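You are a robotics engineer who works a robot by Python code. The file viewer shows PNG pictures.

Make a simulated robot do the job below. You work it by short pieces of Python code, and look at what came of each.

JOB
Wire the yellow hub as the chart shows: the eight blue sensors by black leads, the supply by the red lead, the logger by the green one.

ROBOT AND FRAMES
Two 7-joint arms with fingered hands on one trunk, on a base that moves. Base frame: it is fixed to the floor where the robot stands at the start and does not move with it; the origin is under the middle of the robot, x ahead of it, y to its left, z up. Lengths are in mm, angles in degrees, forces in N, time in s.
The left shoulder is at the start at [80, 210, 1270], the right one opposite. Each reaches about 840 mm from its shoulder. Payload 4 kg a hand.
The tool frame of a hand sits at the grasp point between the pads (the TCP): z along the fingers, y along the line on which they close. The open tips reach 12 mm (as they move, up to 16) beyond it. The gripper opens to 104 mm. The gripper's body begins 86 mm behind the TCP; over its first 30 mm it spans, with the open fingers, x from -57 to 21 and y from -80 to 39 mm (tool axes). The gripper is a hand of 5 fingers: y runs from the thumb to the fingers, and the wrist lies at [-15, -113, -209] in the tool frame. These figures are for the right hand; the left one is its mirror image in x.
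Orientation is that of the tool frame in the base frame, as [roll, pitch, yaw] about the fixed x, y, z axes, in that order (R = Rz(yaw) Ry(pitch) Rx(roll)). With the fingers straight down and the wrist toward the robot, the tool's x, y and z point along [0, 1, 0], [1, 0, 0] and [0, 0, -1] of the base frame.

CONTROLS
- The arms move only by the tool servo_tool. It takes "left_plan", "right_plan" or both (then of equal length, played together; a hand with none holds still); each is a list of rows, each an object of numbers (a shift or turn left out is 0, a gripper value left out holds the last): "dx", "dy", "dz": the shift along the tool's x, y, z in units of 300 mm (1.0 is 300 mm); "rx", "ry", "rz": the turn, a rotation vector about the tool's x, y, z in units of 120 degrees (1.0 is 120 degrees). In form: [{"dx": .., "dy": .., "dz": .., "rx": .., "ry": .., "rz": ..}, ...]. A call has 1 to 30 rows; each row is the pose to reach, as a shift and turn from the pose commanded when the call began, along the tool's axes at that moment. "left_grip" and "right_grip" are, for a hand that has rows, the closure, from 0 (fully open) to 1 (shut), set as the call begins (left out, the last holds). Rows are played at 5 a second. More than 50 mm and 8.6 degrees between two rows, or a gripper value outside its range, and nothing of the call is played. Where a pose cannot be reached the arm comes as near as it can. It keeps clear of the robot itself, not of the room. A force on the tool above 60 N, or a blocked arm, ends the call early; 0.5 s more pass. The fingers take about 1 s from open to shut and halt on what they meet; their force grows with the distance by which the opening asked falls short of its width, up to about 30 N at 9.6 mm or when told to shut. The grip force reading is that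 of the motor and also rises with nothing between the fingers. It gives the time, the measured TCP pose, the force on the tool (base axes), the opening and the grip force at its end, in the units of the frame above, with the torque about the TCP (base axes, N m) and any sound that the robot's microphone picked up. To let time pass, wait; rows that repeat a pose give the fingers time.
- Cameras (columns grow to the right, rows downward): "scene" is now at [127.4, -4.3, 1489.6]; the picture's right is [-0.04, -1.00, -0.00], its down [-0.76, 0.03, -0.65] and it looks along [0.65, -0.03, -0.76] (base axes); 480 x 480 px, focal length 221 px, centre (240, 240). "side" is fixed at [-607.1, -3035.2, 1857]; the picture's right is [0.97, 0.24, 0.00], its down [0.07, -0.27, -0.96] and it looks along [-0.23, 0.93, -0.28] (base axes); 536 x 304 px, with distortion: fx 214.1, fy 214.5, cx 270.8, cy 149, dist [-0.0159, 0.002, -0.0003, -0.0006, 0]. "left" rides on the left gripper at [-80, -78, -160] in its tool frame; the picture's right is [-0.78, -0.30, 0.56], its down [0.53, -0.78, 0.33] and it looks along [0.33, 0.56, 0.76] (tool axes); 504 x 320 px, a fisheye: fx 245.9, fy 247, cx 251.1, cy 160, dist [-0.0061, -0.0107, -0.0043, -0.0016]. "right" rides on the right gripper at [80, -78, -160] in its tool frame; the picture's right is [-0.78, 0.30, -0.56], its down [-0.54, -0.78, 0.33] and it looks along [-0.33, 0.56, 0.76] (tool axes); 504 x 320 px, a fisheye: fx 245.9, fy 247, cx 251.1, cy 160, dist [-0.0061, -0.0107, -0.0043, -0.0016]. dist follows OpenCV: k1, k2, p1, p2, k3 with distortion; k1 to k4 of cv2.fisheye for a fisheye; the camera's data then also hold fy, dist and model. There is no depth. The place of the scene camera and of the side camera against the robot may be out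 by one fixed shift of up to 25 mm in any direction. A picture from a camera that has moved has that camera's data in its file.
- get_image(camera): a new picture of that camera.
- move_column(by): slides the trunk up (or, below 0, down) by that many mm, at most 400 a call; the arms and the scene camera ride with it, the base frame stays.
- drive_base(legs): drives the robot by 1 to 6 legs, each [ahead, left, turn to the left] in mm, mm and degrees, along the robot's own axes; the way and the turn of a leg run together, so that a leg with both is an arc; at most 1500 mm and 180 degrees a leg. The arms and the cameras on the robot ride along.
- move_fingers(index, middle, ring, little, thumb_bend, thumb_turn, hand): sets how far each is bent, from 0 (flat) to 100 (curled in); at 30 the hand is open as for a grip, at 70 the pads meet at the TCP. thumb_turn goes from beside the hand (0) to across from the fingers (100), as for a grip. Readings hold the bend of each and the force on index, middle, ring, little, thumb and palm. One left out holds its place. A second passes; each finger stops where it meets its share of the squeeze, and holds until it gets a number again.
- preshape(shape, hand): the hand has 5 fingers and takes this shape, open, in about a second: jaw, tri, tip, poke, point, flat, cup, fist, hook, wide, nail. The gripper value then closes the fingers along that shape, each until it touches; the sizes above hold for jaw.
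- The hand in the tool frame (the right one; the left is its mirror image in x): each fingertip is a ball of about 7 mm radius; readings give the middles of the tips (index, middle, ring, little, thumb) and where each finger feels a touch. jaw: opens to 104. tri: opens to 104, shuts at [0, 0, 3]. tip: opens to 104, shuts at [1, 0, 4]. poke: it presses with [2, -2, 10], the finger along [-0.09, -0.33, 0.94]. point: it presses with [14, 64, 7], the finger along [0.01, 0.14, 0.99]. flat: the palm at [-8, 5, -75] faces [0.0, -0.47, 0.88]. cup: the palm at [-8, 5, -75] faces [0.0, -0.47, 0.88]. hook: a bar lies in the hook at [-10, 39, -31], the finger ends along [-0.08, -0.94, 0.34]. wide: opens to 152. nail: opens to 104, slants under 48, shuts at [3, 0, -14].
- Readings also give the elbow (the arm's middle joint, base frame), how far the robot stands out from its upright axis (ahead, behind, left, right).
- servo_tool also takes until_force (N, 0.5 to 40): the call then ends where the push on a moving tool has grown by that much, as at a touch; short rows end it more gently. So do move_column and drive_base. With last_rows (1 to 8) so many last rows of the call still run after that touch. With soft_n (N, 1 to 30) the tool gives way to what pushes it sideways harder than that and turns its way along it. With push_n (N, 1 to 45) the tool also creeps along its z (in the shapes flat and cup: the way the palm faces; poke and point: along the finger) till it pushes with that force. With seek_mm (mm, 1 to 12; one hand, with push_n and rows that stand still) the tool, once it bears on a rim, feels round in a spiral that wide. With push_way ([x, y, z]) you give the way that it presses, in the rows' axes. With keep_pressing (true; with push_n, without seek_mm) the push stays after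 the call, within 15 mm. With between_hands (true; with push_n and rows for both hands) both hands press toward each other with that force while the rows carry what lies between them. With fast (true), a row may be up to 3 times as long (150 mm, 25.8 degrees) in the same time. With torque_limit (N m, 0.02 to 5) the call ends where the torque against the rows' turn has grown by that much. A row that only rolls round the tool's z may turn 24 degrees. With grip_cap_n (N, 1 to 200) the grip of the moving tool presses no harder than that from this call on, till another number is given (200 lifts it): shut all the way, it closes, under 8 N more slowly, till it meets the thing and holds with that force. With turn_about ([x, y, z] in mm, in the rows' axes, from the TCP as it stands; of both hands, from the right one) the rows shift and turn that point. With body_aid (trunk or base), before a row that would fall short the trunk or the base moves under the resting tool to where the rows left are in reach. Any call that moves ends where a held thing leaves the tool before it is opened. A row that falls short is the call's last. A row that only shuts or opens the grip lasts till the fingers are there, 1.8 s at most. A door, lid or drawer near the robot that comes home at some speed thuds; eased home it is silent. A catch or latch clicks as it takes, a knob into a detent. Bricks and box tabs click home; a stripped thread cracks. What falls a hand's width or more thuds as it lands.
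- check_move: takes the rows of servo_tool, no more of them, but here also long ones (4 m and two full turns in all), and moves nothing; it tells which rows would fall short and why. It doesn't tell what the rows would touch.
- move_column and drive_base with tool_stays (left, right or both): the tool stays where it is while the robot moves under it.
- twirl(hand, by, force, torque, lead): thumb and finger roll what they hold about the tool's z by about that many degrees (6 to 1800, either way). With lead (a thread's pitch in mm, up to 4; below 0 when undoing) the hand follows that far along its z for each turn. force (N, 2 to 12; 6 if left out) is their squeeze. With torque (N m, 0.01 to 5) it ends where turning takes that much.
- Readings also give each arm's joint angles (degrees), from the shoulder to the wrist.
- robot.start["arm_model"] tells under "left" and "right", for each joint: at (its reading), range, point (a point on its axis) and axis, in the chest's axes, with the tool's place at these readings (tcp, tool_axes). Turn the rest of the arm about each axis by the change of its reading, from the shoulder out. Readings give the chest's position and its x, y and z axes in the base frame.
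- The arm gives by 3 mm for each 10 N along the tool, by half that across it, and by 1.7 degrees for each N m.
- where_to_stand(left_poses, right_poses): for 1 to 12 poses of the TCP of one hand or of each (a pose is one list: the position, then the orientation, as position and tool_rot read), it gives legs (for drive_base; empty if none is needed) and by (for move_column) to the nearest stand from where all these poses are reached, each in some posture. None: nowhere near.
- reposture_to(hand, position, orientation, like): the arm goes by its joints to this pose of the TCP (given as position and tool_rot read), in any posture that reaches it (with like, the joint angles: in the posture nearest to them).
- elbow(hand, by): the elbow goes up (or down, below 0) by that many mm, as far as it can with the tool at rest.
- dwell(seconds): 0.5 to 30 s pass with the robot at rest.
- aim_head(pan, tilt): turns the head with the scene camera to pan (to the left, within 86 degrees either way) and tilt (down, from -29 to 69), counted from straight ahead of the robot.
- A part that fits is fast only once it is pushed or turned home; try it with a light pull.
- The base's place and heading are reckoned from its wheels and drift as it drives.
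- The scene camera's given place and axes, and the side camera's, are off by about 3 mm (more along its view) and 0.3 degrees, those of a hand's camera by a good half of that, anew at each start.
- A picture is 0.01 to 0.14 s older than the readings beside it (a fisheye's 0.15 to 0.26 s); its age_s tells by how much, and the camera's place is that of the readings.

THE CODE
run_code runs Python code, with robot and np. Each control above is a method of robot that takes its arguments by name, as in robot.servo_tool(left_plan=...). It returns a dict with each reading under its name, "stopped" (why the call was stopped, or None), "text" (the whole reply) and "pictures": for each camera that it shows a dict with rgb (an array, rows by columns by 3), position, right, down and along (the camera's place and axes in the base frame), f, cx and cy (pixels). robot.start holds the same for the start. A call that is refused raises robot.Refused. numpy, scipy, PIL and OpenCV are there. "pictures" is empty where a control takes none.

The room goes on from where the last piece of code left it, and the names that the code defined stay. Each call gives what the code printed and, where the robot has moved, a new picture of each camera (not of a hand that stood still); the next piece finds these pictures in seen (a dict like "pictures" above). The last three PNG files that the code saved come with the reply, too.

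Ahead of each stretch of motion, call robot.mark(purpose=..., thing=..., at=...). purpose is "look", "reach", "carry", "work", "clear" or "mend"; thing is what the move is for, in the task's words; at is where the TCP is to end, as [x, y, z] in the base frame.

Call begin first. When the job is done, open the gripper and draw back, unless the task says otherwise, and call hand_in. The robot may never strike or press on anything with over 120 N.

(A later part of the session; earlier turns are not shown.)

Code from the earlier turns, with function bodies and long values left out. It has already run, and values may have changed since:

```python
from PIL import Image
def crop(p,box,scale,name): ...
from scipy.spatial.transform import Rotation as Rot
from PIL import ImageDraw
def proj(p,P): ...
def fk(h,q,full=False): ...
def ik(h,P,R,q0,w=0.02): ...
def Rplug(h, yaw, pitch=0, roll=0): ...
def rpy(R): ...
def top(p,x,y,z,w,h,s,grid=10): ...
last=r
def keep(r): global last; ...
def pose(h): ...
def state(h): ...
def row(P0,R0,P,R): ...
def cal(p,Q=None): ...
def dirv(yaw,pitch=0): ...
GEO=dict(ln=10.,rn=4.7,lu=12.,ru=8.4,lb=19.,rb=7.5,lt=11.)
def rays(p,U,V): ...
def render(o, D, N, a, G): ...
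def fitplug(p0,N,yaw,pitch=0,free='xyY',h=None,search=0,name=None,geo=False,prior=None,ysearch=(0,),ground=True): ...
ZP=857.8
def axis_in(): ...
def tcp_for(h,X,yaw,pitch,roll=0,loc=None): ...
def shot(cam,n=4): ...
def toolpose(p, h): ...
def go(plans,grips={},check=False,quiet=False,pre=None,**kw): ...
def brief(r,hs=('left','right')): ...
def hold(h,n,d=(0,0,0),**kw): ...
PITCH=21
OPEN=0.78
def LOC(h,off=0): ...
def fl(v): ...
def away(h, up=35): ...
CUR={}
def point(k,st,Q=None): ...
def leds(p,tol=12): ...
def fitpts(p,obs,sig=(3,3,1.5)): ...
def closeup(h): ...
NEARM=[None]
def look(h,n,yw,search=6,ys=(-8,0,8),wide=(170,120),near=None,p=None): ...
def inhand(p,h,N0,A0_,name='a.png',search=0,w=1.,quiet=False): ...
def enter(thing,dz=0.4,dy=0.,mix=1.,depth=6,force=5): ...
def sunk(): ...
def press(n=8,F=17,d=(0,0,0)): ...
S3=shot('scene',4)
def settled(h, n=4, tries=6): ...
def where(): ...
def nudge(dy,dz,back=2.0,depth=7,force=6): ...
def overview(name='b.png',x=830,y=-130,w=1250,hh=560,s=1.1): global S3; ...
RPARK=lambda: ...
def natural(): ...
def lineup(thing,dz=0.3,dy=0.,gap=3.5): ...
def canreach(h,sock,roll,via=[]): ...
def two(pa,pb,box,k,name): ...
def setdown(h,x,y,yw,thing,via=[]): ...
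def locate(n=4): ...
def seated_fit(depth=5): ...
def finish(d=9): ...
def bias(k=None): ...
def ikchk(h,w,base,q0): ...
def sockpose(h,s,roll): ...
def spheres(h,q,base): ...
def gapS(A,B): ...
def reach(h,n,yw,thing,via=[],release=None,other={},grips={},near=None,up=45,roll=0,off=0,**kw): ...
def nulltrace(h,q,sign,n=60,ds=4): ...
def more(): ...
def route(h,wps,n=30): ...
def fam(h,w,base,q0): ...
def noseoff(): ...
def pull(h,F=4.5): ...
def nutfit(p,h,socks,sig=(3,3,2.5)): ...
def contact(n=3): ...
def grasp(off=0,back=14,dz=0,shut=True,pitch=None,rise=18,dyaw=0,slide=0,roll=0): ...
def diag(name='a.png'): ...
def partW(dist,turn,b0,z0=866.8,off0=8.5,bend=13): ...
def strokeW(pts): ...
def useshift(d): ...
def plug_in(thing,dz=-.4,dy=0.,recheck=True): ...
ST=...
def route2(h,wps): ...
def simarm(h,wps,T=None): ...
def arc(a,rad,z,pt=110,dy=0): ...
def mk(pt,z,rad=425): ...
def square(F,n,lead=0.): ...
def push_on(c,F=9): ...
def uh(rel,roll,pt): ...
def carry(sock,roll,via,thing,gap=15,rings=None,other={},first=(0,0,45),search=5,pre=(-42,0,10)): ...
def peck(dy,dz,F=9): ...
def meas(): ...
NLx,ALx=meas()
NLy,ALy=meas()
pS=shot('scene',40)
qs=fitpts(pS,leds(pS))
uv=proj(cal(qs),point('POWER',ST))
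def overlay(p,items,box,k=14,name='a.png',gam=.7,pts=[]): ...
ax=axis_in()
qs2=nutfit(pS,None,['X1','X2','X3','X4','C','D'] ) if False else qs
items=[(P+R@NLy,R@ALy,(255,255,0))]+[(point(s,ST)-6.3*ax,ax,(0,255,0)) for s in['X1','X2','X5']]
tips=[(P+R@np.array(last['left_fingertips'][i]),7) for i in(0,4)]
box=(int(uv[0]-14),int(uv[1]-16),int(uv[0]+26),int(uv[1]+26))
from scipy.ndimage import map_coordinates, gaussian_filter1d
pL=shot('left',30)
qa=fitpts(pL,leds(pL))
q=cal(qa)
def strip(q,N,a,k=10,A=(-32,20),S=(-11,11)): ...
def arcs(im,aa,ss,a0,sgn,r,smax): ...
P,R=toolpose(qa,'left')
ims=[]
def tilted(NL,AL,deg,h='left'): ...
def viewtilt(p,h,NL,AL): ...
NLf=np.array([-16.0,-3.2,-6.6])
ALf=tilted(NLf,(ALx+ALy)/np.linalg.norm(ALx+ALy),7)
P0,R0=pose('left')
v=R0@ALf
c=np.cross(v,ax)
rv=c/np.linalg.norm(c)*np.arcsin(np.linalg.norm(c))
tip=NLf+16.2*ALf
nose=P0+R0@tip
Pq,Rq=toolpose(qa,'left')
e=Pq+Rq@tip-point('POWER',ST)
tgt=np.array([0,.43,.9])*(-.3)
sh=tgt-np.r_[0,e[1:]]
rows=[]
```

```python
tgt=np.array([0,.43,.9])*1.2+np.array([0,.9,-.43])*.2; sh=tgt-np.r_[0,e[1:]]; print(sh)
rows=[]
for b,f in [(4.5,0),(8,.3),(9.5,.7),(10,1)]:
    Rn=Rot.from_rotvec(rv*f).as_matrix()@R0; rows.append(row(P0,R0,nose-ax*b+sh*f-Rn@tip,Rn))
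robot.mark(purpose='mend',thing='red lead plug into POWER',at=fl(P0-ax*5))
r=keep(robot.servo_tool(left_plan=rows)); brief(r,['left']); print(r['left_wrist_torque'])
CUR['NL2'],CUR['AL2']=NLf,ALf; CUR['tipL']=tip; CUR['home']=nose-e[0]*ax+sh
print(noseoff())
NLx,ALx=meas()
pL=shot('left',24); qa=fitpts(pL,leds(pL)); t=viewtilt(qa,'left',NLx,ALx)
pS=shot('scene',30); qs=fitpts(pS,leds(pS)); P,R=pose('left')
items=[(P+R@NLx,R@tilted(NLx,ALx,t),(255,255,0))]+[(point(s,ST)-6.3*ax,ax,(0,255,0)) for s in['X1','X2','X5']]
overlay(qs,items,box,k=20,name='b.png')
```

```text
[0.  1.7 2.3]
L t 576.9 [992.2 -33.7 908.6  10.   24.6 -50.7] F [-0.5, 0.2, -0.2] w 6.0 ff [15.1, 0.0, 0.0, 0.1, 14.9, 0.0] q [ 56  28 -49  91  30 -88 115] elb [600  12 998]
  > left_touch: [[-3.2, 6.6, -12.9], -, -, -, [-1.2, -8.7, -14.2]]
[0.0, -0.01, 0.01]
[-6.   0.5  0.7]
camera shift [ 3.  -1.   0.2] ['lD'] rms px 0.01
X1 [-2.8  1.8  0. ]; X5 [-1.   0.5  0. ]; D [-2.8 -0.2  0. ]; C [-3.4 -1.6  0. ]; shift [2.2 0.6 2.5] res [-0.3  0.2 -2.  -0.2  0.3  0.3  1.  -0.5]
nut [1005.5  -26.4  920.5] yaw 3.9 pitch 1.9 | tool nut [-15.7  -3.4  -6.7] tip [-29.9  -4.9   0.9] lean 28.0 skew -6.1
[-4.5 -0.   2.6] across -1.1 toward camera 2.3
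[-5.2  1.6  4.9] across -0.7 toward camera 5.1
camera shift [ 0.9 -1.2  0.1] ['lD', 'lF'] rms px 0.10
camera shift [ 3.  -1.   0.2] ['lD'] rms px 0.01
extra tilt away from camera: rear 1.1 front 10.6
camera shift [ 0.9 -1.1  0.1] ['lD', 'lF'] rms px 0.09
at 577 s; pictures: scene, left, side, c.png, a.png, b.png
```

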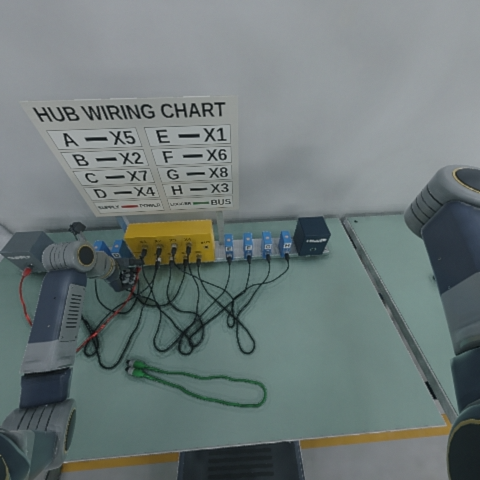

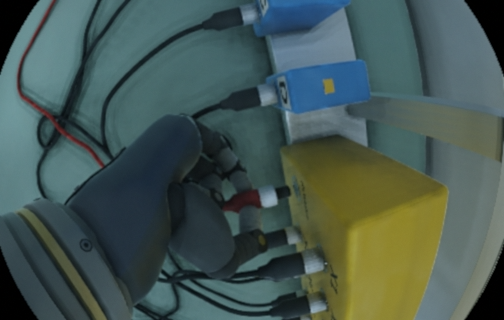

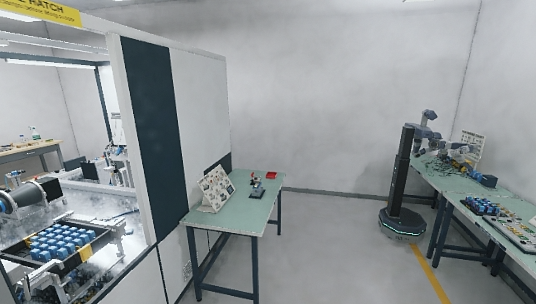

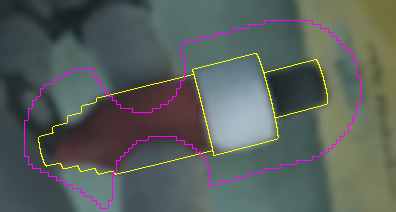

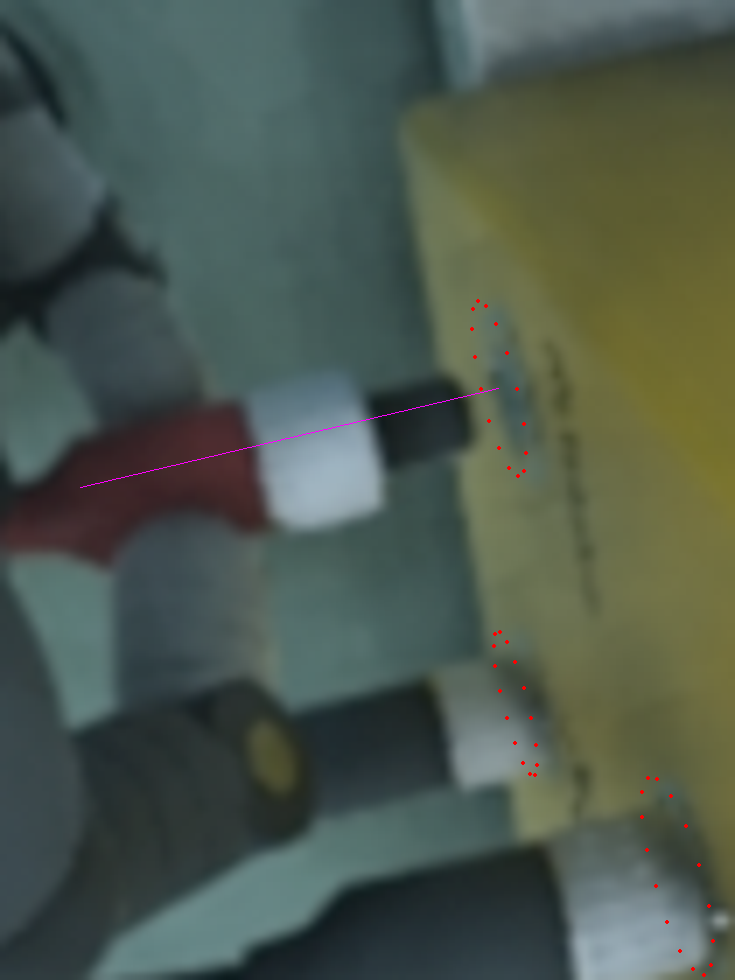

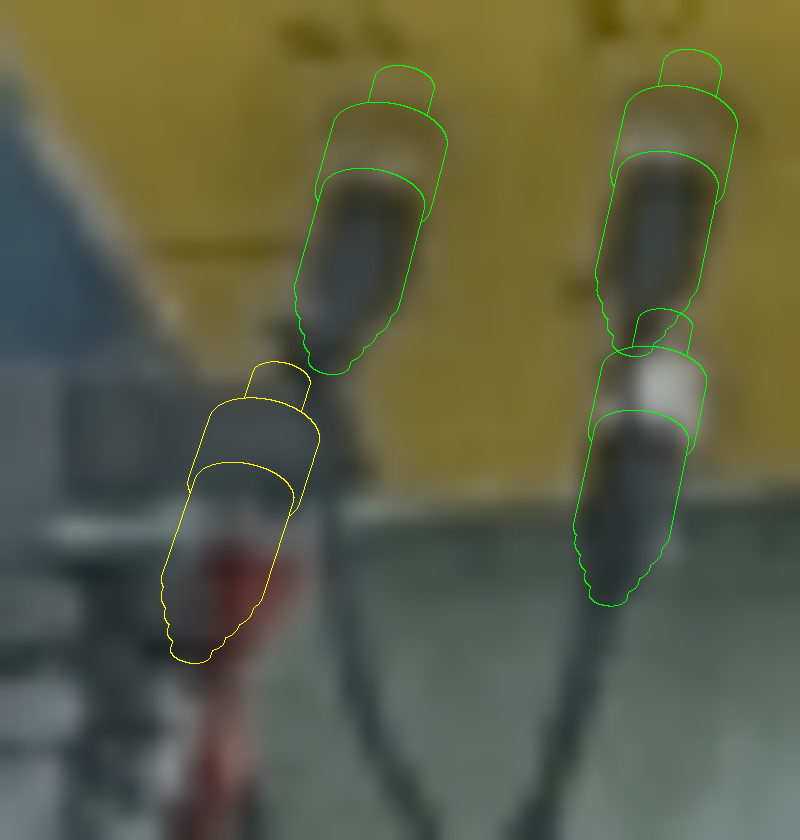

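```python
e=noseoff(); tc=np.array([0,.43,.9])
CUR['home']=CUR['home']+np.array([0,e[1],e[2]])+tc*.9
robot.mark(purpose='work',thing='red lead plug into POWER',at=fl(pose('left')[0]+ax*15))
hold('left',2,d=[ax*1.5+tc*.9,ax*2.5+tc*.9]); e=noseoff(); print(e)
c=-np.array([0,np.clip(e[1],-1.5,1.5),np.clip(e[2],-1.5,1.5)])
hold('left',8,d=c,push_n=8,way=ax); d=sunk(); CUR['pull']=0
if d>4.0:
    s=square(19,8,1.5)
    if not s and noseoff()[0]>8:
        th=-pose('left')[1][:,1]; th-=(th@ax)*ax; s=press(8,19,d=[th*1,th*2+(0,0,.5),th*2.5+(0,0,1)])
closeup('left'); print(last['left_wrist_torque'],CUR['pull'])
```

```text
L t 577.3 [995.  -34.2 909.5  10.   24.5 -50.6] F [-0.7, -0.4, -0.3] w 6.1 ff [14.8, 0.0, 0.0, 0.0, 14.6, 0.0] q [ 55  28 -49  91  30 -88 116] elb [ 603   15 1000]
  > left_touch: [[-3.0, 6.1, -12.8], -, -, -, [-0.7, -9.2, -15.3]]
[-3.2 -1.   0.1]
L t 579.1 [1004.   -32.   909.9   10.    24.5  -50.5] F [-4.8, -1.0, -0.1] w 6.0 ff [29.1, 0.0, 0.0, 0.0, 28.9, 0.0] q [ 54  30 -48  89  31 -87 116] elb [ 611   14 1005]
  > left_mean force: [-3.04, -0.3, 0.11]
  > left_touch: [[-2.6, 5.7, -12.9], -, -, -, [-2.3, -7.4, -13.4]]
nose at (depth,left,up) [5.9 0.9 0.5]
L t 581.0 [1011.2  -31.8  911.7   10.9   23.7  -50.5] F [-16.7, 1.3, -3.0] w 5.8 ff [32.9, 0.1, 0.0, 0.0, 30.3, 0.1] q [ 52  32 -48  86  31 -87 117] elb [ 620   19 1009]
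  > left_mean force: [-12.04, 0.76, -1.97]
  > left_touch: [[-2.6, 6.5, -12.6], -, -, -, [-0.6, -7.3, -13.6]]
  > heard: snap
nose at (depth,left,up) [13.1  0.9  2. ]
L t 582.0 [1008.5  -34.1  909.6    9.8   24.7  -50.5] F [7.7, 0.5, -0.5] w 5.2 ff [29.7, 0.0, 0.0, 0.0, 29.4, 0.0] q [ 53  30 -48  89  30 -87 116] elb [ 613   16 1006]
  > left_mean force: [7.04, 0.71, -0.3]
  > left_touch: [[-3.2, 6.0, -12.8], -, -, -, [-2.7, -8.1, -14.4]]
pull 7.1 N, gave 2.8 mm of 13.6
[0.0, 0.09, -0.11] 7.060360969179459
at 582 s; pictures: scene, left, side, a.png
```

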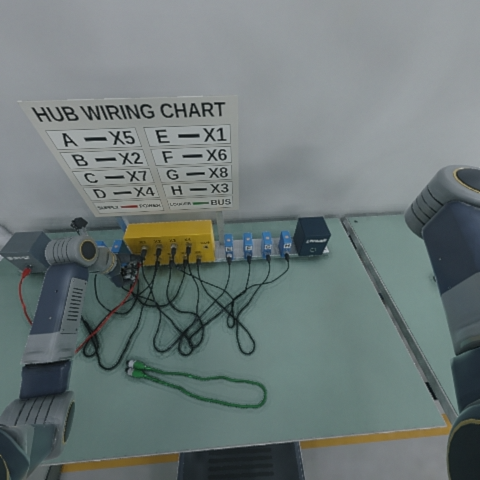

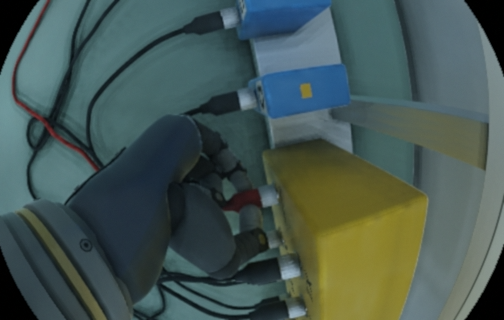

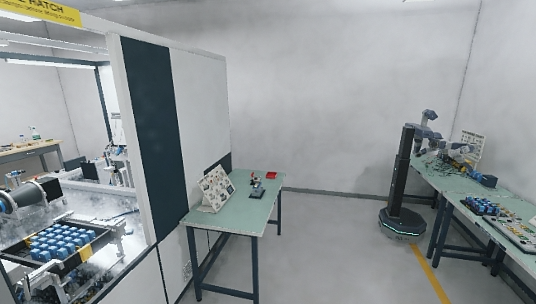

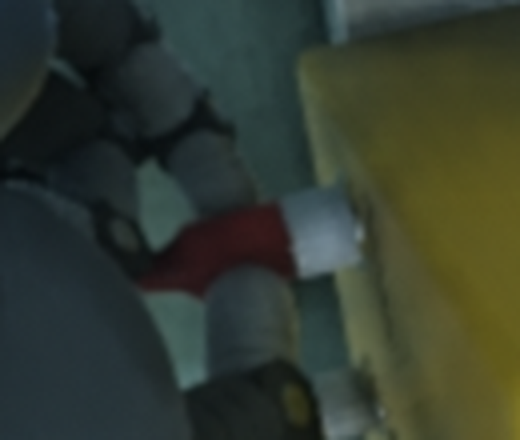

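```python
print(OPEN,PITCH,ZP,state('left'),state('right'))
overview(x=(600,1080),y=(-450,150)) if False else None
```

```text
0.78 21 857.8 [1008.5  -34.1  909.6    9.8   24.7  -50.5] [ 725.8 -802.2 1060.2   79.8   10.1    0.1]
at 582 s; pictures: none, as the robot has not moved
```

```python
overview(x=800,y=-200,w=620,hh=480,s=1.8)
top(cal(S3),720,-80,ZP,160,120,5,20).save('a.png')
print(last['robot x, y, heading'])
bx,by=last['robot x, y, heading'][:2]
LP=(bx+390,by+480,1080,-30,45,0)
a=away('left',30)
WL=[a,a+np.r_[-45,25,45,-5,5,15],(880,90,1050,-15,38,-15),LP]
print(route2('left',WL))
n0=np.array([722,-57,ZP]); yw0=78
hov=tcp_for('right',n0-20*dirv(yw0)+(0,0,45),yw0,PITCH,-14,loc=LOC('right',7)); print(hov)
for WR in ([(720,-450,1020,80,15,0),hov],[(720,-500,1000,80,18,-5),(725,-220,960,79,20,-10),hov]): print(route2('right',WR))
```

```text
[467.2, -315.3, 0.2]
ok
[715.6 -73.2 887.4  78.   21.  -14. ]
fails at [ 722 -611 1045   80   13    0] row 8: the arm would meet the robot's body; short by 10.0 mm and 0.0 degrees; an
fails at [ 720 -581 1014   80   17   -4] row 9: the arm would meet the robot's body; short by 21.0 mm and 1.0 degrees; an
at 582 s; pictures: scene, side, b.png, a.png
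```

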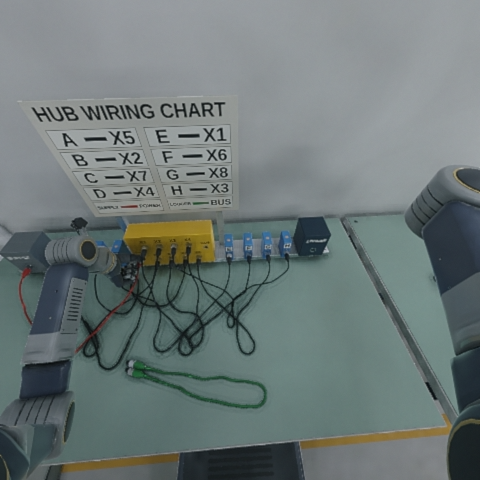

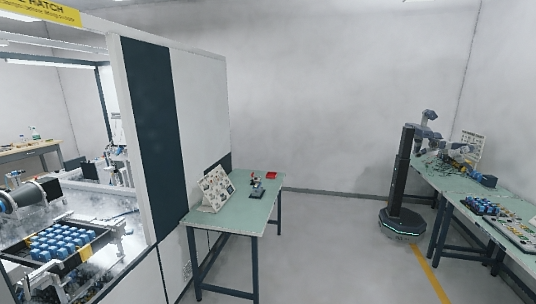

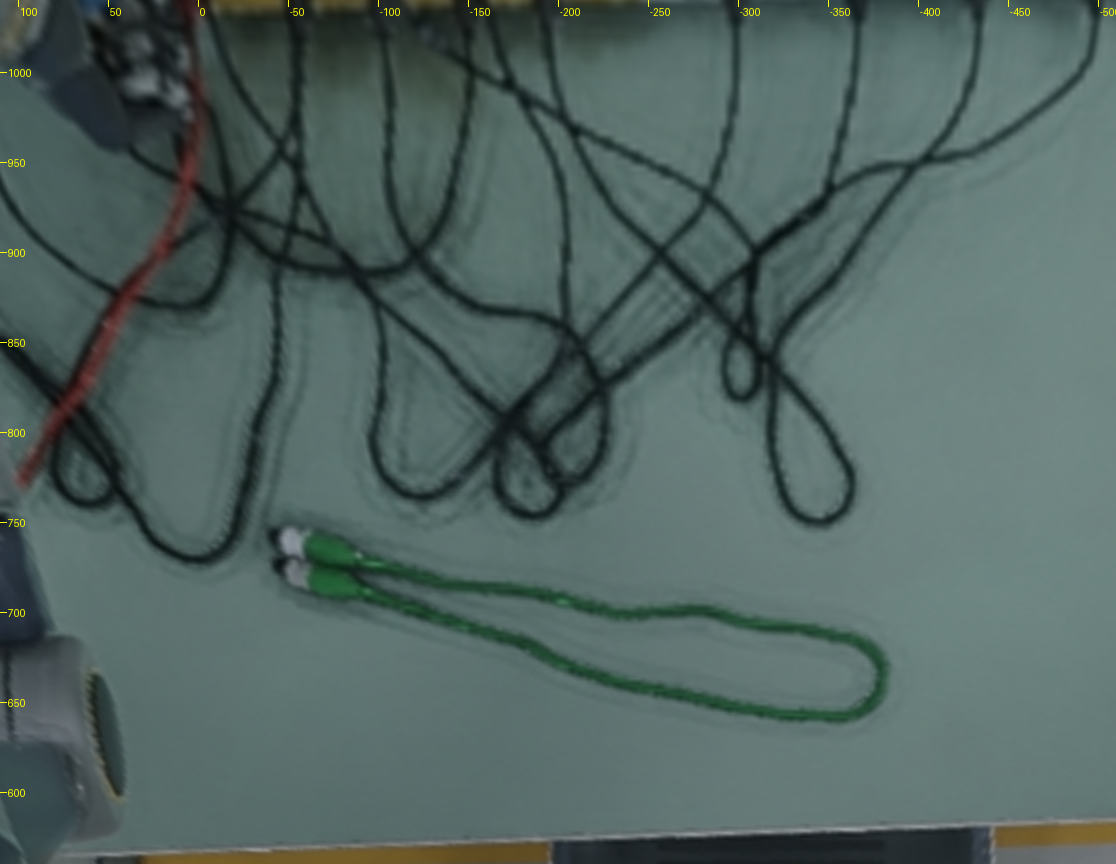

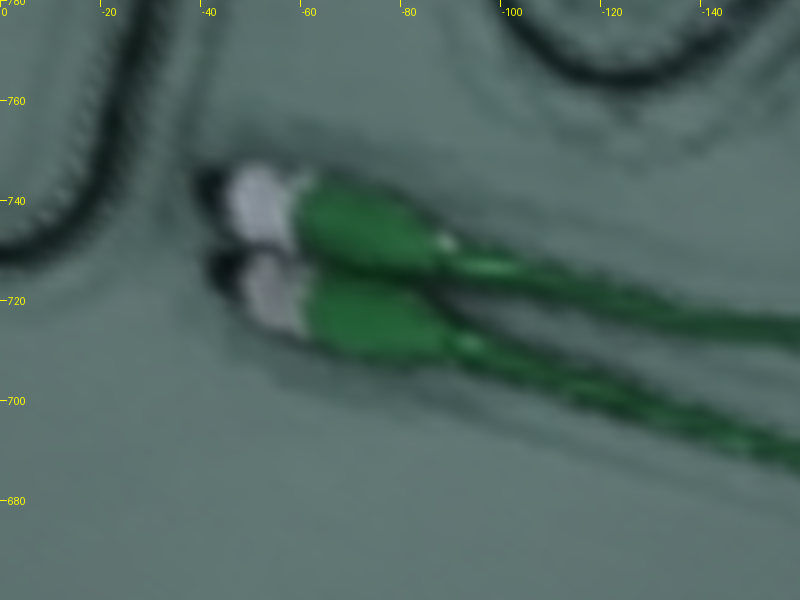

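```python
n0=np.array([722,-54.5,ZP]); yw0=76
hov=tcp_for('right',n0-20*dirv(yw0)+(0,0,45),yw0,PITCH,-14,loc=LOC('right',7))
import itertools
for x1,z1,yw1 in itertools.product((780,840,900),(980,1060),(80,55,30)):
    WR=[(x1,-600,z1,yw1,15,0),((x1+716)/2,-300,(z1+930)/2,(yw1+76)/2,19,-7),hov]
    print(x1,z1,yw1,route2('right',WR))
```

```text
780 980 80 fails at [ 772 -477  969   79   17   -2] row 14: the arm would meet the robot's body; short by 22.0 mm and 1.0 degrees; a
780 980 55 fails at [ 780 -576  977   55   15    0] row 10: the arm would meet the robot's body; short by 9.0 mm and 0.0 degrees; an
780 980 30 fails at [ 780 -599  980   30   15    0] row 11: the arm would meet the robot's body; short by 10.0 mm and 0.0 degrees; a
780 1060 80 fails at [ 779 -565 1059   80   16    0] row 10: the arm would meet the robot's body; short by 11.0 mm and 0.0 degrees; a
780 1060 55 fails at [ 780 -604 1060   55   15    0] row 8: the arm would meet the robot's body; short by 38.0 mm and 2.0 degrees; an
780 1060 30 fails at [ 772 -675 1060   38   13    0] row 8: the arm would meet the robot's body; short by 3.0 mm and 1.0 degrees; ano
840 980 80 fails at [ 816 -447  967   79   17   -3] row 15: the arm would meet the robot's body; short by 27.0 mm and 1.0 degrees; a
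840 980 55 fails at [ 833 -524  972   56   16   -1] row 12: the arm would meet the robot's body; short by 18.0 mm and 1.0 degrees; a
840 980 30 fails at [ 840 -584  978   30   15    0] row 11: the arm would meet the robot's body; short by 40.0 mm and 1.0 degrees; a
840 1060 80 fails at [ 822 -469 1043   79   17   -2] row 14: the arm would meet the robot's body; short by 6.0 mm and 0.0 degrees; an
840 1060 55 fails at [ 830 -508 1051   57   16   -1] row 12: the arm would meet the robot's body; short by 26.0 mm and 1.0 degrees; a
840 1060 30 fails at [ 839 -581 1059   30   15    0] row 11: the arm would meet the robot's body; short by 8.0 mm and 0.0 degrees; an
900 980 80 fails at [ 858 -431  966   79   17   -3] row 16: the arm would meet the robot's body; short by 28.0 mm and 1.0 degrees; a
900 980 55 fails at [ 872 -468  968   58   17   -2] row 15: the arm would meet the robot's body; short by 19.0 mm and 1.0 degrees; a
900 980 30 fails at [ 899 -579  977   30   15    0] row 11: the arm would meet the robot's body; short by 10.0 mm and 0.0 degrees; a
900 1060 80 fails at [ 867 -454 1039   79   17   -3] row 15: the arm would meet the robot's body; short by 6.0 mm and 0.0 degrees; an
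900 1060 55 fails at [ 885 -510 1051   57   16   -1] row 13: the arm would meet the robot's body; short by 6.0 mm and 0.0 degrees; an
900 1060 30 fails at [ 885 -509 1051   34   16   -1] row 13: the arm would meet the other arm; short by 10.0 mm and 1.0 degrees; anot
at 582 s; pictures: scene, side
```

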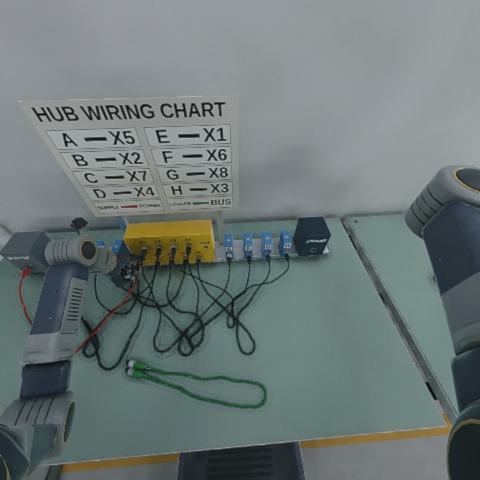

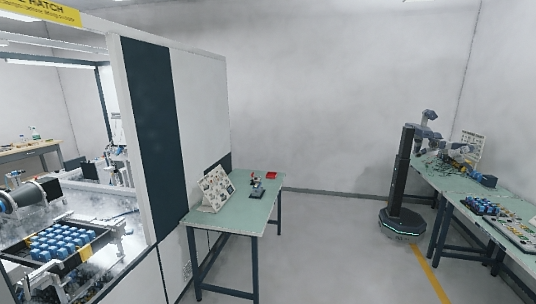

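```python
import types
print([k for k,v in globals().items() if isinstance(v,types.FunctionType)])
AM=robot.start['arm_model']; print(AM['right'])
print(robot.check_move(right_plan=[row(*pose('right'),hov[:3],Rplug('right',*hov[3:]))])['text'])
```

```text
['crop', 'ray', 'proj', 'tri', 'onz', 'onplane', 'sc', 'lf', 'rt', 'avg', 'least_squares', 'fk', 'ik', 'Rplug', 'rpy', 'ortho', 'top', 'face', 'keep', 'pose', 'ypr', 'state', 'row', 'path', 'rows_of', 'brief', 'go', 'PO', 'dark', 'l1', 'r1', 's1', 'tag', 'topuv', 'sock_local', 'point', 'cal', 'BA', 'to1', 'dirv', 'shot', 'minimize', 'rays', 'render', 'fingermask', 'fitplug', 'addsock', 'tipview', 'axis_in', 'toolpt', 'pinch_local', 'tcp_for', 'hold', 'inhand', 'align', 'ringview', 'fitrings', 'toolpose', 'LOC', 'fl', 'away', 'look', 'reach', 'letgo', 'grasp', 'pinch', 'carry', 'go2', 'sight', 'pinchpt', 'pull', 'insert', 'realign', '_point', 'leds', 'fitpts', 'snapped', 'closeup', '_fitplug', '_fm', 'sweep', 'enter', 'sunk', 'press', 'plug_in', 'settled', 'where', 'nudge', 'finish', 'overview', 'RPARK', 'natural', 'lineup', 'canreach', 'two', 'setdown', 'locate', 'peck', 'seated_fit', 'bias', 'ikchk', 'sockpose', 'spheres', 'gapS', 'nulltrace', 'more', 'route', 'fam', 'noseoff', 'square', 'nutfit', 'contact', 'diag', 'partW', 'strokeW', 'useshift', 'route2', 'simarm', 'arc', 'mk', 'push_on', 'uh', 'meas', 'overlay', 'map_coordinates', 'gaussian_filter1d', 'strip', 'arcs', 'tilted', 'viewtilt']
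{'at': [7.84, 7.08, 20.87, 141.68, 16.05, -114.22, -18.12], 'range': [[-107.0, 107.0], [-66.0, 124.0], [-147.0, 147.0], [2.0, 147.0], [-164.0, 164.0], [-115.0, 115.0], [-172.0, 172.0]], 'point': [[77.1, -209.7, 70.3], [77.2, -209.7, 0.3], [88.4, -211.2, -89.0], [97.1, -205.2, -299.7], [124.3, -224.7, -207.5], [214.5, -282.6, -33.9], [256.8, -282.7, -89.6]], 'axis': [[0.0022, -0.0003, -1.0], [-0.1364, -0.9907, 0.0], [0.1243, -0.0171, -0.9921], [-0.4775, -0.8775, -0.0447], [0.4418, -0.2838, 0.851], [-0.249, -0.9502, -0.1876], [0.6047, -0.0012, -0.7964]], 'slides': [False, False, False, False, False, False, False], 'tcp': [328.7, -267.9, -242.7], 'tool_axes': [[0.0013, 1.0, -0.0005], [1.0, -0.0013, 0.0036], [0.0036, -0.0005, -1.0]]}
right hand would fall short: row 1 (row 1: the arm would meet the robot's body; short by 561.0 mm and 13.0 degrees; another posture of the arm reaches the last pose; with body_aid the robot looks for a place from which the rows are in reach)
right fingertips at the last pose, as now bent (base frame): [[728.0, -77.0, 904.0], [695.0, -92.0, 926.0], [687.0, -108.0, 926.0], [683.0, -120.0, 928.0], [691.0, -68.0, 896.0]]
at 582 s; pictures: scene, side
```

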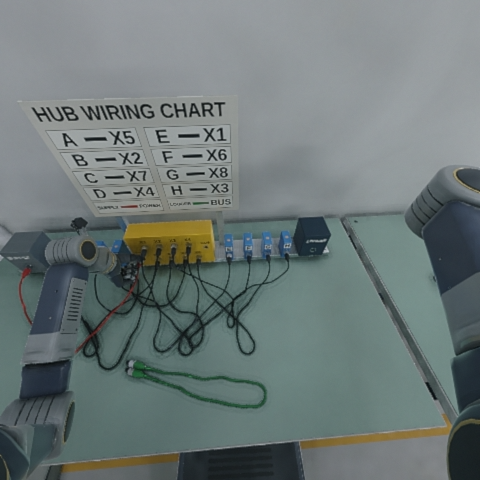

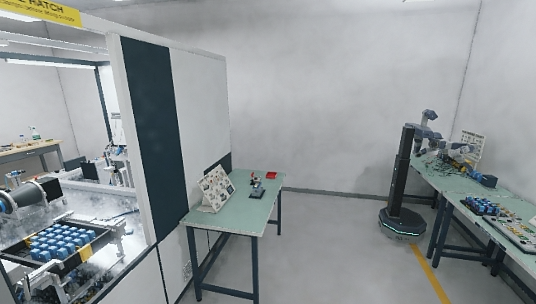

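```python
B=last['robot x, y, heading'][:2]
qc=np.array(last['right_joint angles']); print('now',qc)
print('park'); fam('right',state('right'),B,qc)
for nm,w in [('hover',hov),('BUS',sockpose('right','BUS',32)),('LOG',sockpose('right','LOG',3)),('mid',(760,-420,1050,75,18,-5))]:
    print(nm,np.round(w)); 
    try: fam('right',np.array(w,float),B,[20,30,50,110,-20,-80,-100])
    except Exception as e: print(e)
```

```text
now [  25.4   90.4   91.9  109.8  -62.2 -115.6 -115.3]
park
   [  34  123  120  109  -88  -82 -123] [ 291. -331. 1444.]
   [  27  109  106  109  -77  -97 -121] [ 337. -320. 1375.]
   [  24   94   94  109  -65 -112 -116] [ 358. -314. 1292.]
hover [715. -71. 887.  76.  21. -14.]
   [ -66   88 -142   71   66  -81  171] [ 209.   60. 1277.]
   [ -58   80 -127   71   50  -91  165] [ 248.   34. 1229.]
   [ -52   70 -112   71   33  -99  157] [ 266.    3. 1173.]
   [ -49   59  -97   71   15 -103  146] [ 262.  -28. 1117.]
   [ -49   48  -82   71   -3 -105  135] [ 238.  -56. 1068.]
   [ -53   38  -65   71  -19 -103  125] [ 200.  -77. 1030.]
   [-62  31 -46  71 -33 -99 117] [ 158.  -91. 1006.]
   [-74  27 -25  71 -44 -94 111] [118. -97. 994.]
   [-88  25  -3  71 -53 -90 107] [  82. -100.  991.]
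   [-100   26   15   71  -60  -85  104] [ 52. -99. 992.]
BUS [1026. -226.  936.    5.   23.   32.]
   [  -6   83 -105   61   71  -73  172] [ 376. -196. 1239.]
   [ -5  73 -87  61  54 -82 167] [ 364. -204. 1181.]
   [ -7  63 -70  61  38 -89 160] [ 342. -195. 1128.]
   [-13  55 -51  61  22 -94 152] [ 314. -173. 1088.]
   [-21  49 -32  61   7 -96 144] [ 284. -143. 1062.]
   [-31  46 -11  61  -8 -96 136] [ 255. -109. 1050.]
   [-41  46   9  61 -21 -94 128] [ 228.  -73. 1049.]
   [-52  49  30  61 -35 -90 121] [ 203.  -36. 1060.]
   [-60  54  50  61 -50 -84 115] [ 182.    3. 1085.]
   [-65  61  66  61 -63 -78 110] [ 170.   33. 1119.]
   [-68  71  84  61 -78 -68 107] [ 165.   60. 1170.]
   [-68  81 101  61 -95 -58 106] [ 173.   72. 1227.]
   [ -64   90  117   61 -114  -49  109] [ 191.   68. 1280.]
   [ -59   97  132   61 -133  -42  116] [ 215.   53. 1321.]
   [ -53  102  146   61 -154  -37  126] [ 241.   30. 1350.]
LOG [1038. -577.  890.    5.   21.    3.]
   [  17   97 -145   78   71  -60  169] [ 356. -310. 1322.]
   [  27   88 -128   78   57  -71  163] [ 338. -359. 1272.]
   [  34   77 -113   78   43  -81  154] [ 312. -388. 1209.]
   [ 37  64 -99  79  28 -89 144] [ 281. -390. 1142.]
   [ 38  52 -83  79  12 -93 132] [ 251. -368. 1083.]
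   [ 34  41 -66  79  -2 -94 120] [ 225. -329. 1037.]
   [ 24  32 -47  78 -15 -93 111] [ 207. -285. 1010.]
   [ 12  28 -26  78 -25 -90 103] [ 196. -243.  996.]
   [ -3  26  -5  78 -33 -87  97] [ 190. -206.  992.]
   [-18  26  17  78 -41 -83  92] [ 187. -169.  993.]
   [-32  30  38  78 -49 -78  87] [ 186. -128. 1002.]
   [-42  35  56  78 -57 -72  82] [ 190.  -88. 1020.]
   [-49  46  75  78 -69 -62  76] [ 202.  -39. 1057.]
   [-51  58  92  78 -82 -49  73] [ 224.    0. 1113.]
   [-48  71 106  78 -97 -37  72] [ 252.   16. 1176.]
   [ -44   81  119   78 -116  -26   79] [ 279.   10. 1232.]
   [ -40   87  128   78 -137  -20   91] [ 298.   -6. 1270.]
   [ -36   92  135   78 -159  -17  106] [ 311.  -22. 1294.]
mid [ 760 -420 1050   75   18   -5]
   [  29   10  -77  144  -24 -115   55] [ 111. -251.  974.]
   [  12    5  -58  144  -28 -112   50] [  88. -229.  970.]
   [  -8    3  -38  144  -29 -111   48] [  81. -222.  970.]
   [ -27    3  -18  144  -30 -111   47] [  76. -218.  970.]
   [ -47    3    2  144  -31 -110   46] [  73. -214.  970.]
   [ -67    3   22  144  -31 -110   45] [  69. -211.  970.]
   [ -86    3   42  144  -32 -109   44] [  65. -206.  970.]
   [-103    5   59  144  -33 -108   43] [  58. -199.  970.]
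at 582 s; pictures: none, as the robot has not moved
```

```python
o=np.r_[B,1270]
for wm in [(735,-200,990,76,20,-10),(760,-330,1030,76,19,-8)]:
    qg,e=ik('right',np.array(wm[:3])-o,Rplug('right',*wm[3:]),np.array([-55,20,-25,100,-35,-100,95.])); print(wm,np.round(qg),e)
    for f in np.linspace(0,1,9):
        q_=qc+(qg-qc)*f; P_,R_,pts,_=fk('right',q_,True); print('  ',np.round(P_+o),'z',np.round(R_[:,2],1),'wrist',np.round(pts[5]+o),'elbow',np.round(pts[3]+o))
```

```text
(735, -200, 990, 76, 20, -10) [ -57.   14.  -30.  113.  -45. -107.   86.] 0.002490061035727516
   [ 719. -803. 1060.] z [ 0.   0.2 -1. ] wrist [ 597. -833. 1263.] elbow [ 824. -636. 1274.]
   [ 737. -801. 1075.] z [-0.1  0.2 -1. ] wrist [ 659. -812. 1300.] elbow [ 835. -583. 1218.]
   [ 781. -786. 1097.] z [-0.2  0.1 -1. ] wrist [ 731. -764. 1329.] elbow [ 826. -531. 1165.]
   [ 844. -744. 1116.] z [-0.2 -0.  -1. ] wrist [ 798. -684. 1342.] elbow [ 799. -486. 1116.]
   [ 907. -665. 1125.] z [-0.1 -0.1 -1. ] wrist [ 839. -575. 1335.] elbow [ 759. -453. 1072.]
   [ 945. -550. 1117.] z [ 0.  -0.2 -1. ] wrist [ 839. -455. 1308.] elbow [ 711. -437. 1036.]
   [ 936. -414. 1090.] z [ 0.2 -0.1 -1. ] wrist [ 789. -346. 1264.] elbow [ 662. -438. 1007.]
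   [ 865. -286. 1045.] z [ 0.3  0.1 -0.9] wrist [ 694. -270. 1211.] elbow [ 617. -455.  987.]
   [ 735. -200.  990.] z [ 0.2  0.3 -0.9] wrist [ 574. -248. 1159.] elbow [ 583. -486.  975.]
(760, -330, 1030, 76, 19, -8) [ -49.   -2.  -18.  139.  -43. -104.   63.] 0.007010169660878559
   [ 719. -803. 1060.] z [ 0.   0.2 -1. ] wrist [ 597. -833. 1263.] elbow [ 824. -636. 1274.]
   [ 714. -797. 1063.] z [-0.2  0.2 -1. ] wrist [ 640. -804. 1289.] elbow [ 832. -587. 1209.]
   [ 734. -790. 1077.] z [-0.3  0.1 -1. ] wrist [ 692. -758. 1310.] elbow [ 819. -539. 1148.]
   [ 775. -767. 1094.] z [-0.3 -0.  -1. ] wrist [ 741. -692. 1318.] elbow [ 785. -498. 1092.]
   [ 827. -719. 1106.] z [-0.2 -0.2 -1. ] wrist [ 771. -609. 1311.] elbow [ 737. -472. 1045.]
   [ 871. -638. 1106.] z [ 0.  -0.3 -1. ] wrist [ 771. -522. 1289.] elbow [ 680. -464. 1009.]
   [ 884. -531. 1091.] z [ 0.2 -0.2 -1. ] wrist [ 738. -446. 1260.] elbow [ 622. -476.  984.]
   [ 848. -419. 1063.] z [ 0.3  0.  -1. ] wrist [ 678. -394. 1229.] elbow [ 571. -506.  971.]
   [ 760. -330. 1030.] z [ 0.2  0.3 -0.9] wrist [ 605. -376. 1205.] elbow [ 532. -550.  971.]
at 582 s; pictures: none, as the robot has not moved
```

```python
LP=(bx+390,by+520,1080,-30,45,0)
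a=away('left',30)
WL=[a,a+np.r_[-45,25,45,-5,5,15],(880,100,1050,-15,38,-15),LP]
print(route2('left',WL))
robot.mark(purpose='clear',thing='red lead plug in POWER',at=fl(LP[:3]))
r=go({'left':WL},{'left':0.815},pre=('left',[ax*3.5]*2),step=30,ang=6)
print(r['stopped'])
```

```text
ok
L t 586.0 [ 852.5  205.8 1079.2  -30.1   44.9    0.1] F [-0.4, 0.5, 0.2] w 20.3 ff [0.0, 0.0, 0.0, 0.0, 0.1, 0.1] q [ 91  28 -27 109  48 -85  32] elb [ 530   21 1001]
None
at 586 s; pictures: scene, left, side
```

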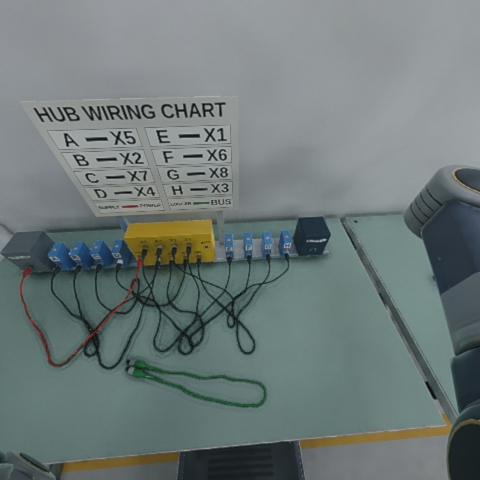

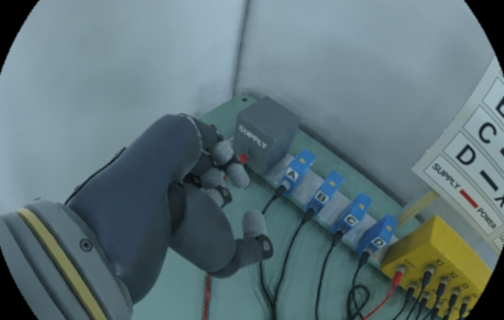

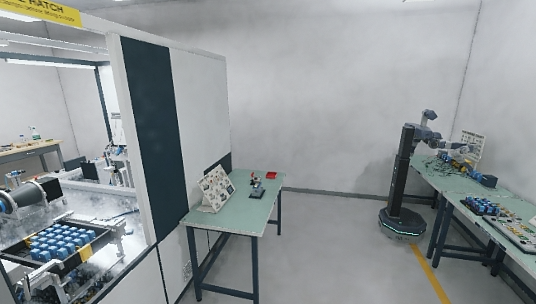

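```python
ql=np.array(last['left_joint angles'])
qh,e=ik('right',hov[:3]-o,Rplug('right',*hov[3:]),np.array([-62,31,-46,71,-33,-99,117.])); print('gap at hover',gapS(spheres('left',ql,B),spheres('right',qh,B)))
wm=(735,-190,985,76,20,-10)
qg,e=ik('right',np.array(wm[:3])-o,Rplug('right',*wm[3:]),np.array([-45,18,-45,110,-35,-108,95.])); print(np.round(qg),e,'gap',gapS(spheres('left',ql,B),spheres('right',qg,B)))
robot.mark(purpose='reach',thing='green lead plug',at=fl(tcp_for('right',n0-13*dirv(yw0),yw0,PITCH,loc=LOC('right'))))
r=keep(robot.reposture_to(hand='right',position=[float(v) for v in wm[:3]],orientation=[float(v) for v in rpy(Rplug('right',*wm[3:]))],like=[float(v) for v in qg])); brief(r,['right']); print(r['stopped'])
print(route2('right',[hov]))
```

```text
gap at hover -18.193469978531
[ -44.   18.  -47.  110.  -40. -110.   91.] 0.0007238177918798056 gap 41.687919167573
R t 592.0 [ 735.  -190.7  985.8   76.1   19.7   -9.9] F [0.3, 0.7, 0.0] w 22.4 ff [0.1, 0.1, 0.1, 0.0, 0.1, 0.0] q [ -46   17  -44  110  -41 -110   90] elb [ 605 -480  980]
None
ok
at 592 s; pictures: scene, right, side
```

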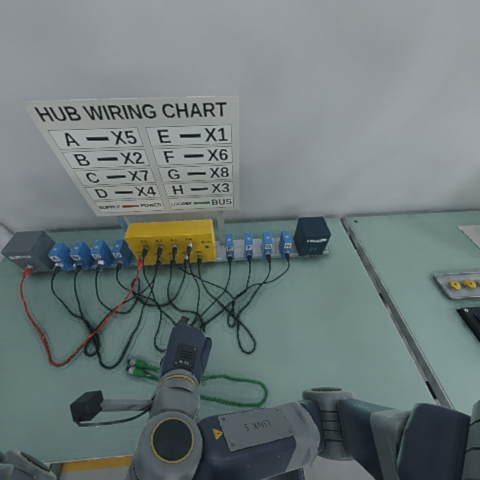

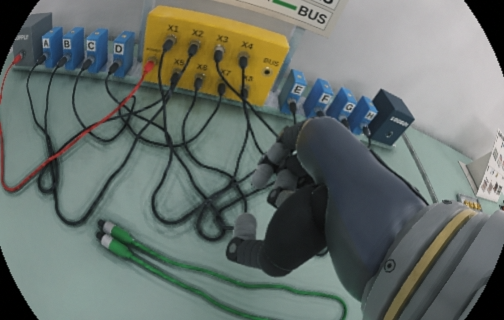

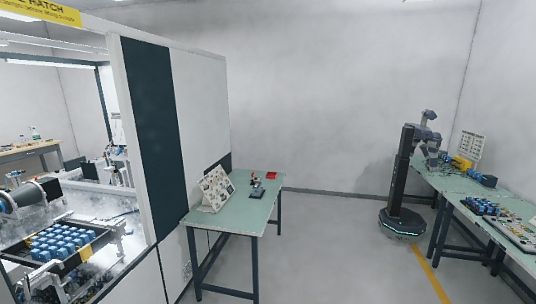

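```python
p=shot('right',6)
NEARM[0]=(n0,dirv(yw0),10); f=fitplug(p,n0,yw0,h='right',search=3); NEARM[0]=None; print(f)
top(cal(p),720,-80,ZP,160,120,5,20).save('a.png')
qr=np.array(last['right_joint angles'])
end=tcp_for('right',np.r_[n0[:2],864.5]-12*dirv(yw0)+dirv(yw0+90)*30,yw0+6,PITCH,-10,loc=LOC('right',5)); print(end)
g=tcp_for('right',np.r_[n0[:2],857.4]-14*dirv(yw0)+dirv(yw0+90)*30,yw0+6,PITCH,0,loc=LOC('right',3))
print(route2('right',[hov,end+np.r_[30,0,0,0,0,0],end,g,g+np.r_[0,0,50,0,0,0]]))
for w in (hov,end,g):
    qh,e=ik('right',w[:3]-o,Rplug('right',*w[3:]),np.array([-62,31,-46,71,-33,-99,117.])); A_=spheres('left',ql,B); B_=spheres('right',qh,B)
    D_=np.linalg.norm(A_[:,None,:3]-B_[None,:,:3],axis=2)-A_[:,None,3]-B_[None,:,3]; i,j=np.unravel_index(D_.argmin(),D_.shape); print(np.round(qh),D_.min(),A_[i],B_[j])
for LP2 in [(bx+390,by+600,1080,-30,45,0),(bx+450,by+520,1120,-30,45,0),(bx+390,by+560,1150,-30,45,0),(bx+330,by+600,1120,-10,45,0)]:
    q2,e=ik('left',np.array(LP2[:3])-o,Rplug('left',*LP2[3:]),ql); print(LP2,np.round(q2),np.round(fk('left',q2,True)[2][3]+o),gapS(spheres('left',q2,B),B_))
```

```text
(array([721.5, -56.5, 857.8]), 71.3595394320848, 0.0)
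[688.4 -55.8 849.7  82.   21.  -10. ]
ok
[-62.  31. -46.  71. -33. -99. 117.] -18.193469978531 [ 536.5   -3.2 1052.4   55. ] [ 604.   -24.9 1041.3   35. ]
[-63.  29. -46.  68. -30. -91. 119.] -23.899689628260163 [ 536.5   -3.2 1052.4   55. ] [ 584.2  -23.7 1011.5   35. ]
[-60.  28. -43.  72. -23. -87. 115.] -3.59417507293513 [ 536.5   -3.2 1052.4   55. ] [ 612.6  -29.7 1021.2   35. ]
(857.2, 284.7, 1080, -30, 45, 0) [ 90.  39. -24.  91.  53. -81.  25.] [ 538.   70. 1026.] 21.556030870376617
(917.2, 204.7, 1120, -30, 45, 0) [ 80.  40. -28. 103.  44. -83.  44.] [ 565.   72. 1028.] 10.397287480411379
(857.2, 244.7, 1150, -30, 45, 0) [ 88.  45. -23. 101.  53. -90.  38.] [ 544.   94. 1045.] 38.40705264080523
(797.2, 284.7, 1120, -10, 45, 0) [ 94.  35. -22. 109.  39. -87.  45.] [ 526.   51. 1014.] 16.141554246591824
at 592 s; pictures: scene, side, a.png
```

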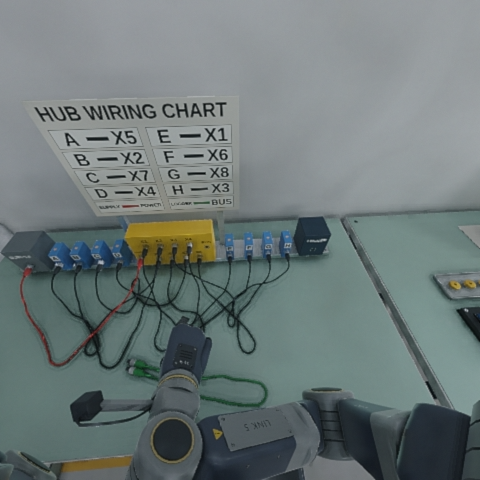

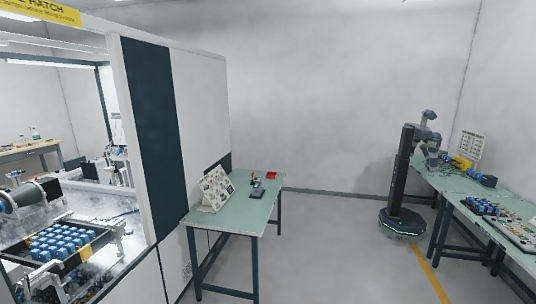

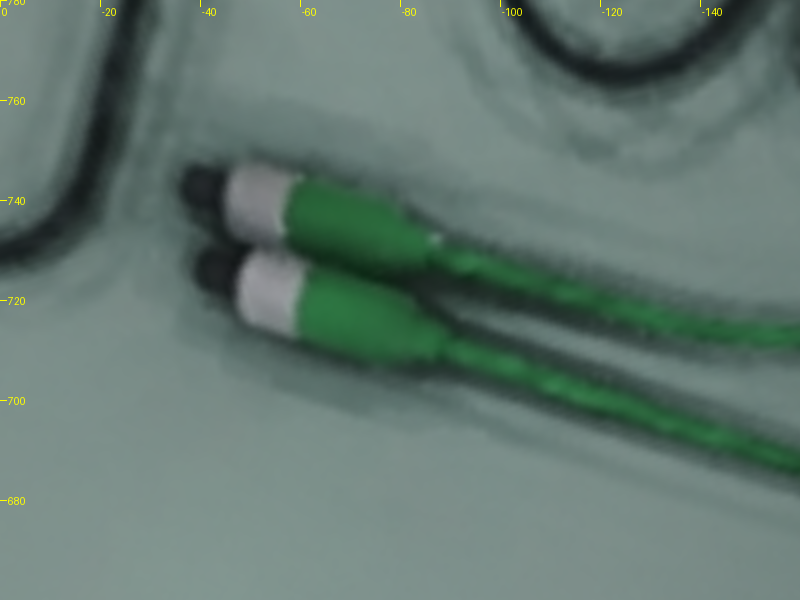

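```python
n0=np.array([721.7,-55,ZP]); yw0=73.5
reach('right',n0,yw0,'green lead plug',other={'left':[(857,250,1150,-30,45,0)]},near=10,roll=-14,off=8,up=36,step=32)
```

```text
R t 594.5 [713.4 -69.  879.4  73.6  21.1 -14.1] F [-0.4, -0.1, -1.1] w 22.4 ff [0.0, 0.0, 0.1, 0.0, 0.0, 0.0] q [ -64   31  -44   68  -33 -100  120] elb [ 619 -403 1009]
L t 594.5 [ 856.8  250.2 1150.6  -30.    45.1   -0.1] F [-0.3, -1.0, 0.8] w 20.3 ff [0.1, 0.1, 0.0, 0.2, 0.0, 0.0] q [ 87  45 -22 100  53 -90  38] elb [ 544   96 1045]
plug (array([721.8, -55.3, 857.8]), 70.59685114501302, 0.0)
at 595 s; pictures: scene, right, left, side, a.png
```

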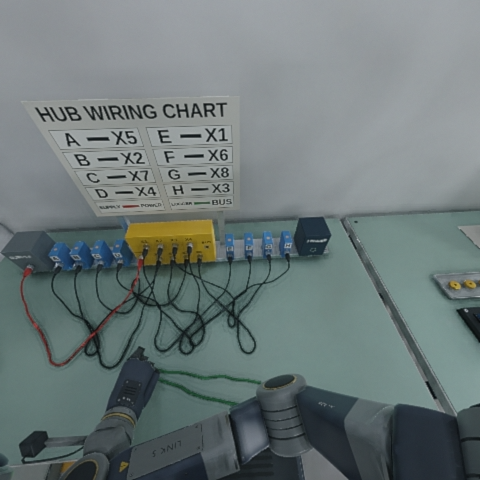

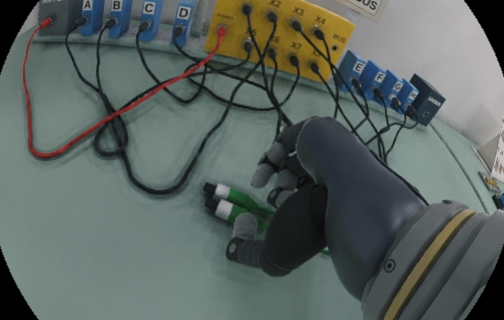

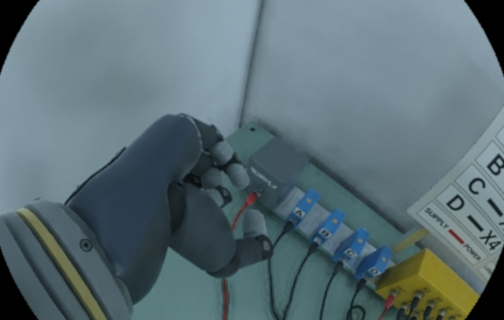

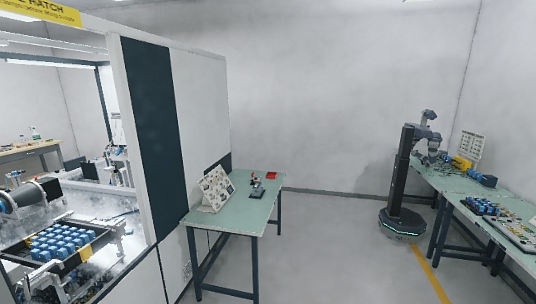

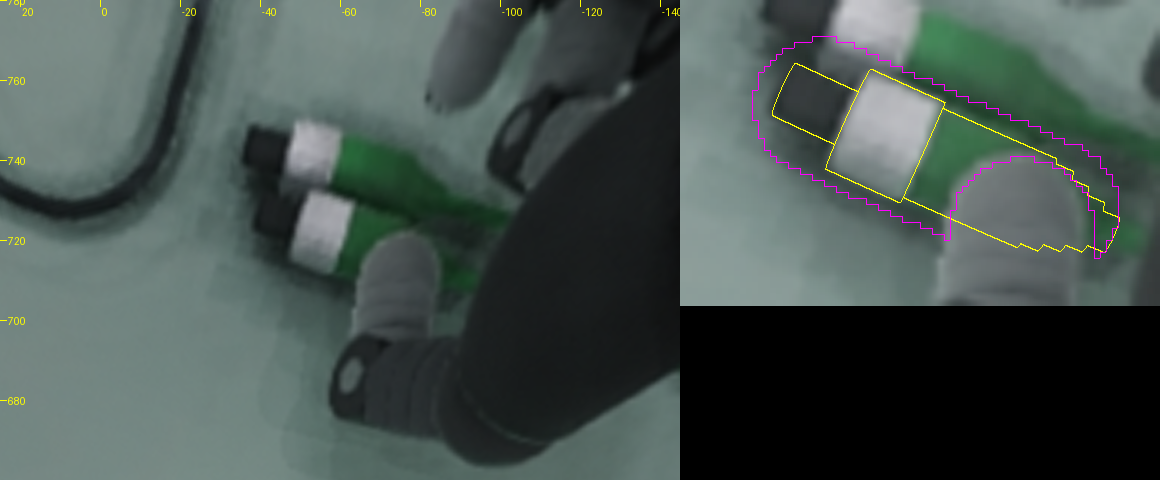

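```python
CUR['yw']=71.5
W,n1,yw1=strokeW([(0,-2,882,14,0,8.5),(0,-2,866.8,14,0,8.5),(6,-2,864.5,14,0,6.5),(16,5,864.5,12,3,5),(28,12,864.5,10,6,5)])
print(route2('right',W))
r=go({'right':W},step=9,ang=4.5)
look('right',n1,yw1,search=6,p=settled('right'))
```

```text
ok
R t 597.0 [689.5 -55.1 847.4  77.4  21.2 -10. ] F [0.6, -0.5, 0.3] w 22.4 ff [0.1, 0.0, 0.0, 0.0, 0.2, 0.0] q [-66  30 -43  65 -30 -94 122] elb [ 616 -401 1005]
plug (array([693.6, -50.7, 857.8]), 80.30446883672863, 0.0)
at 597 s; pictures: scene, right, side, a.png
```

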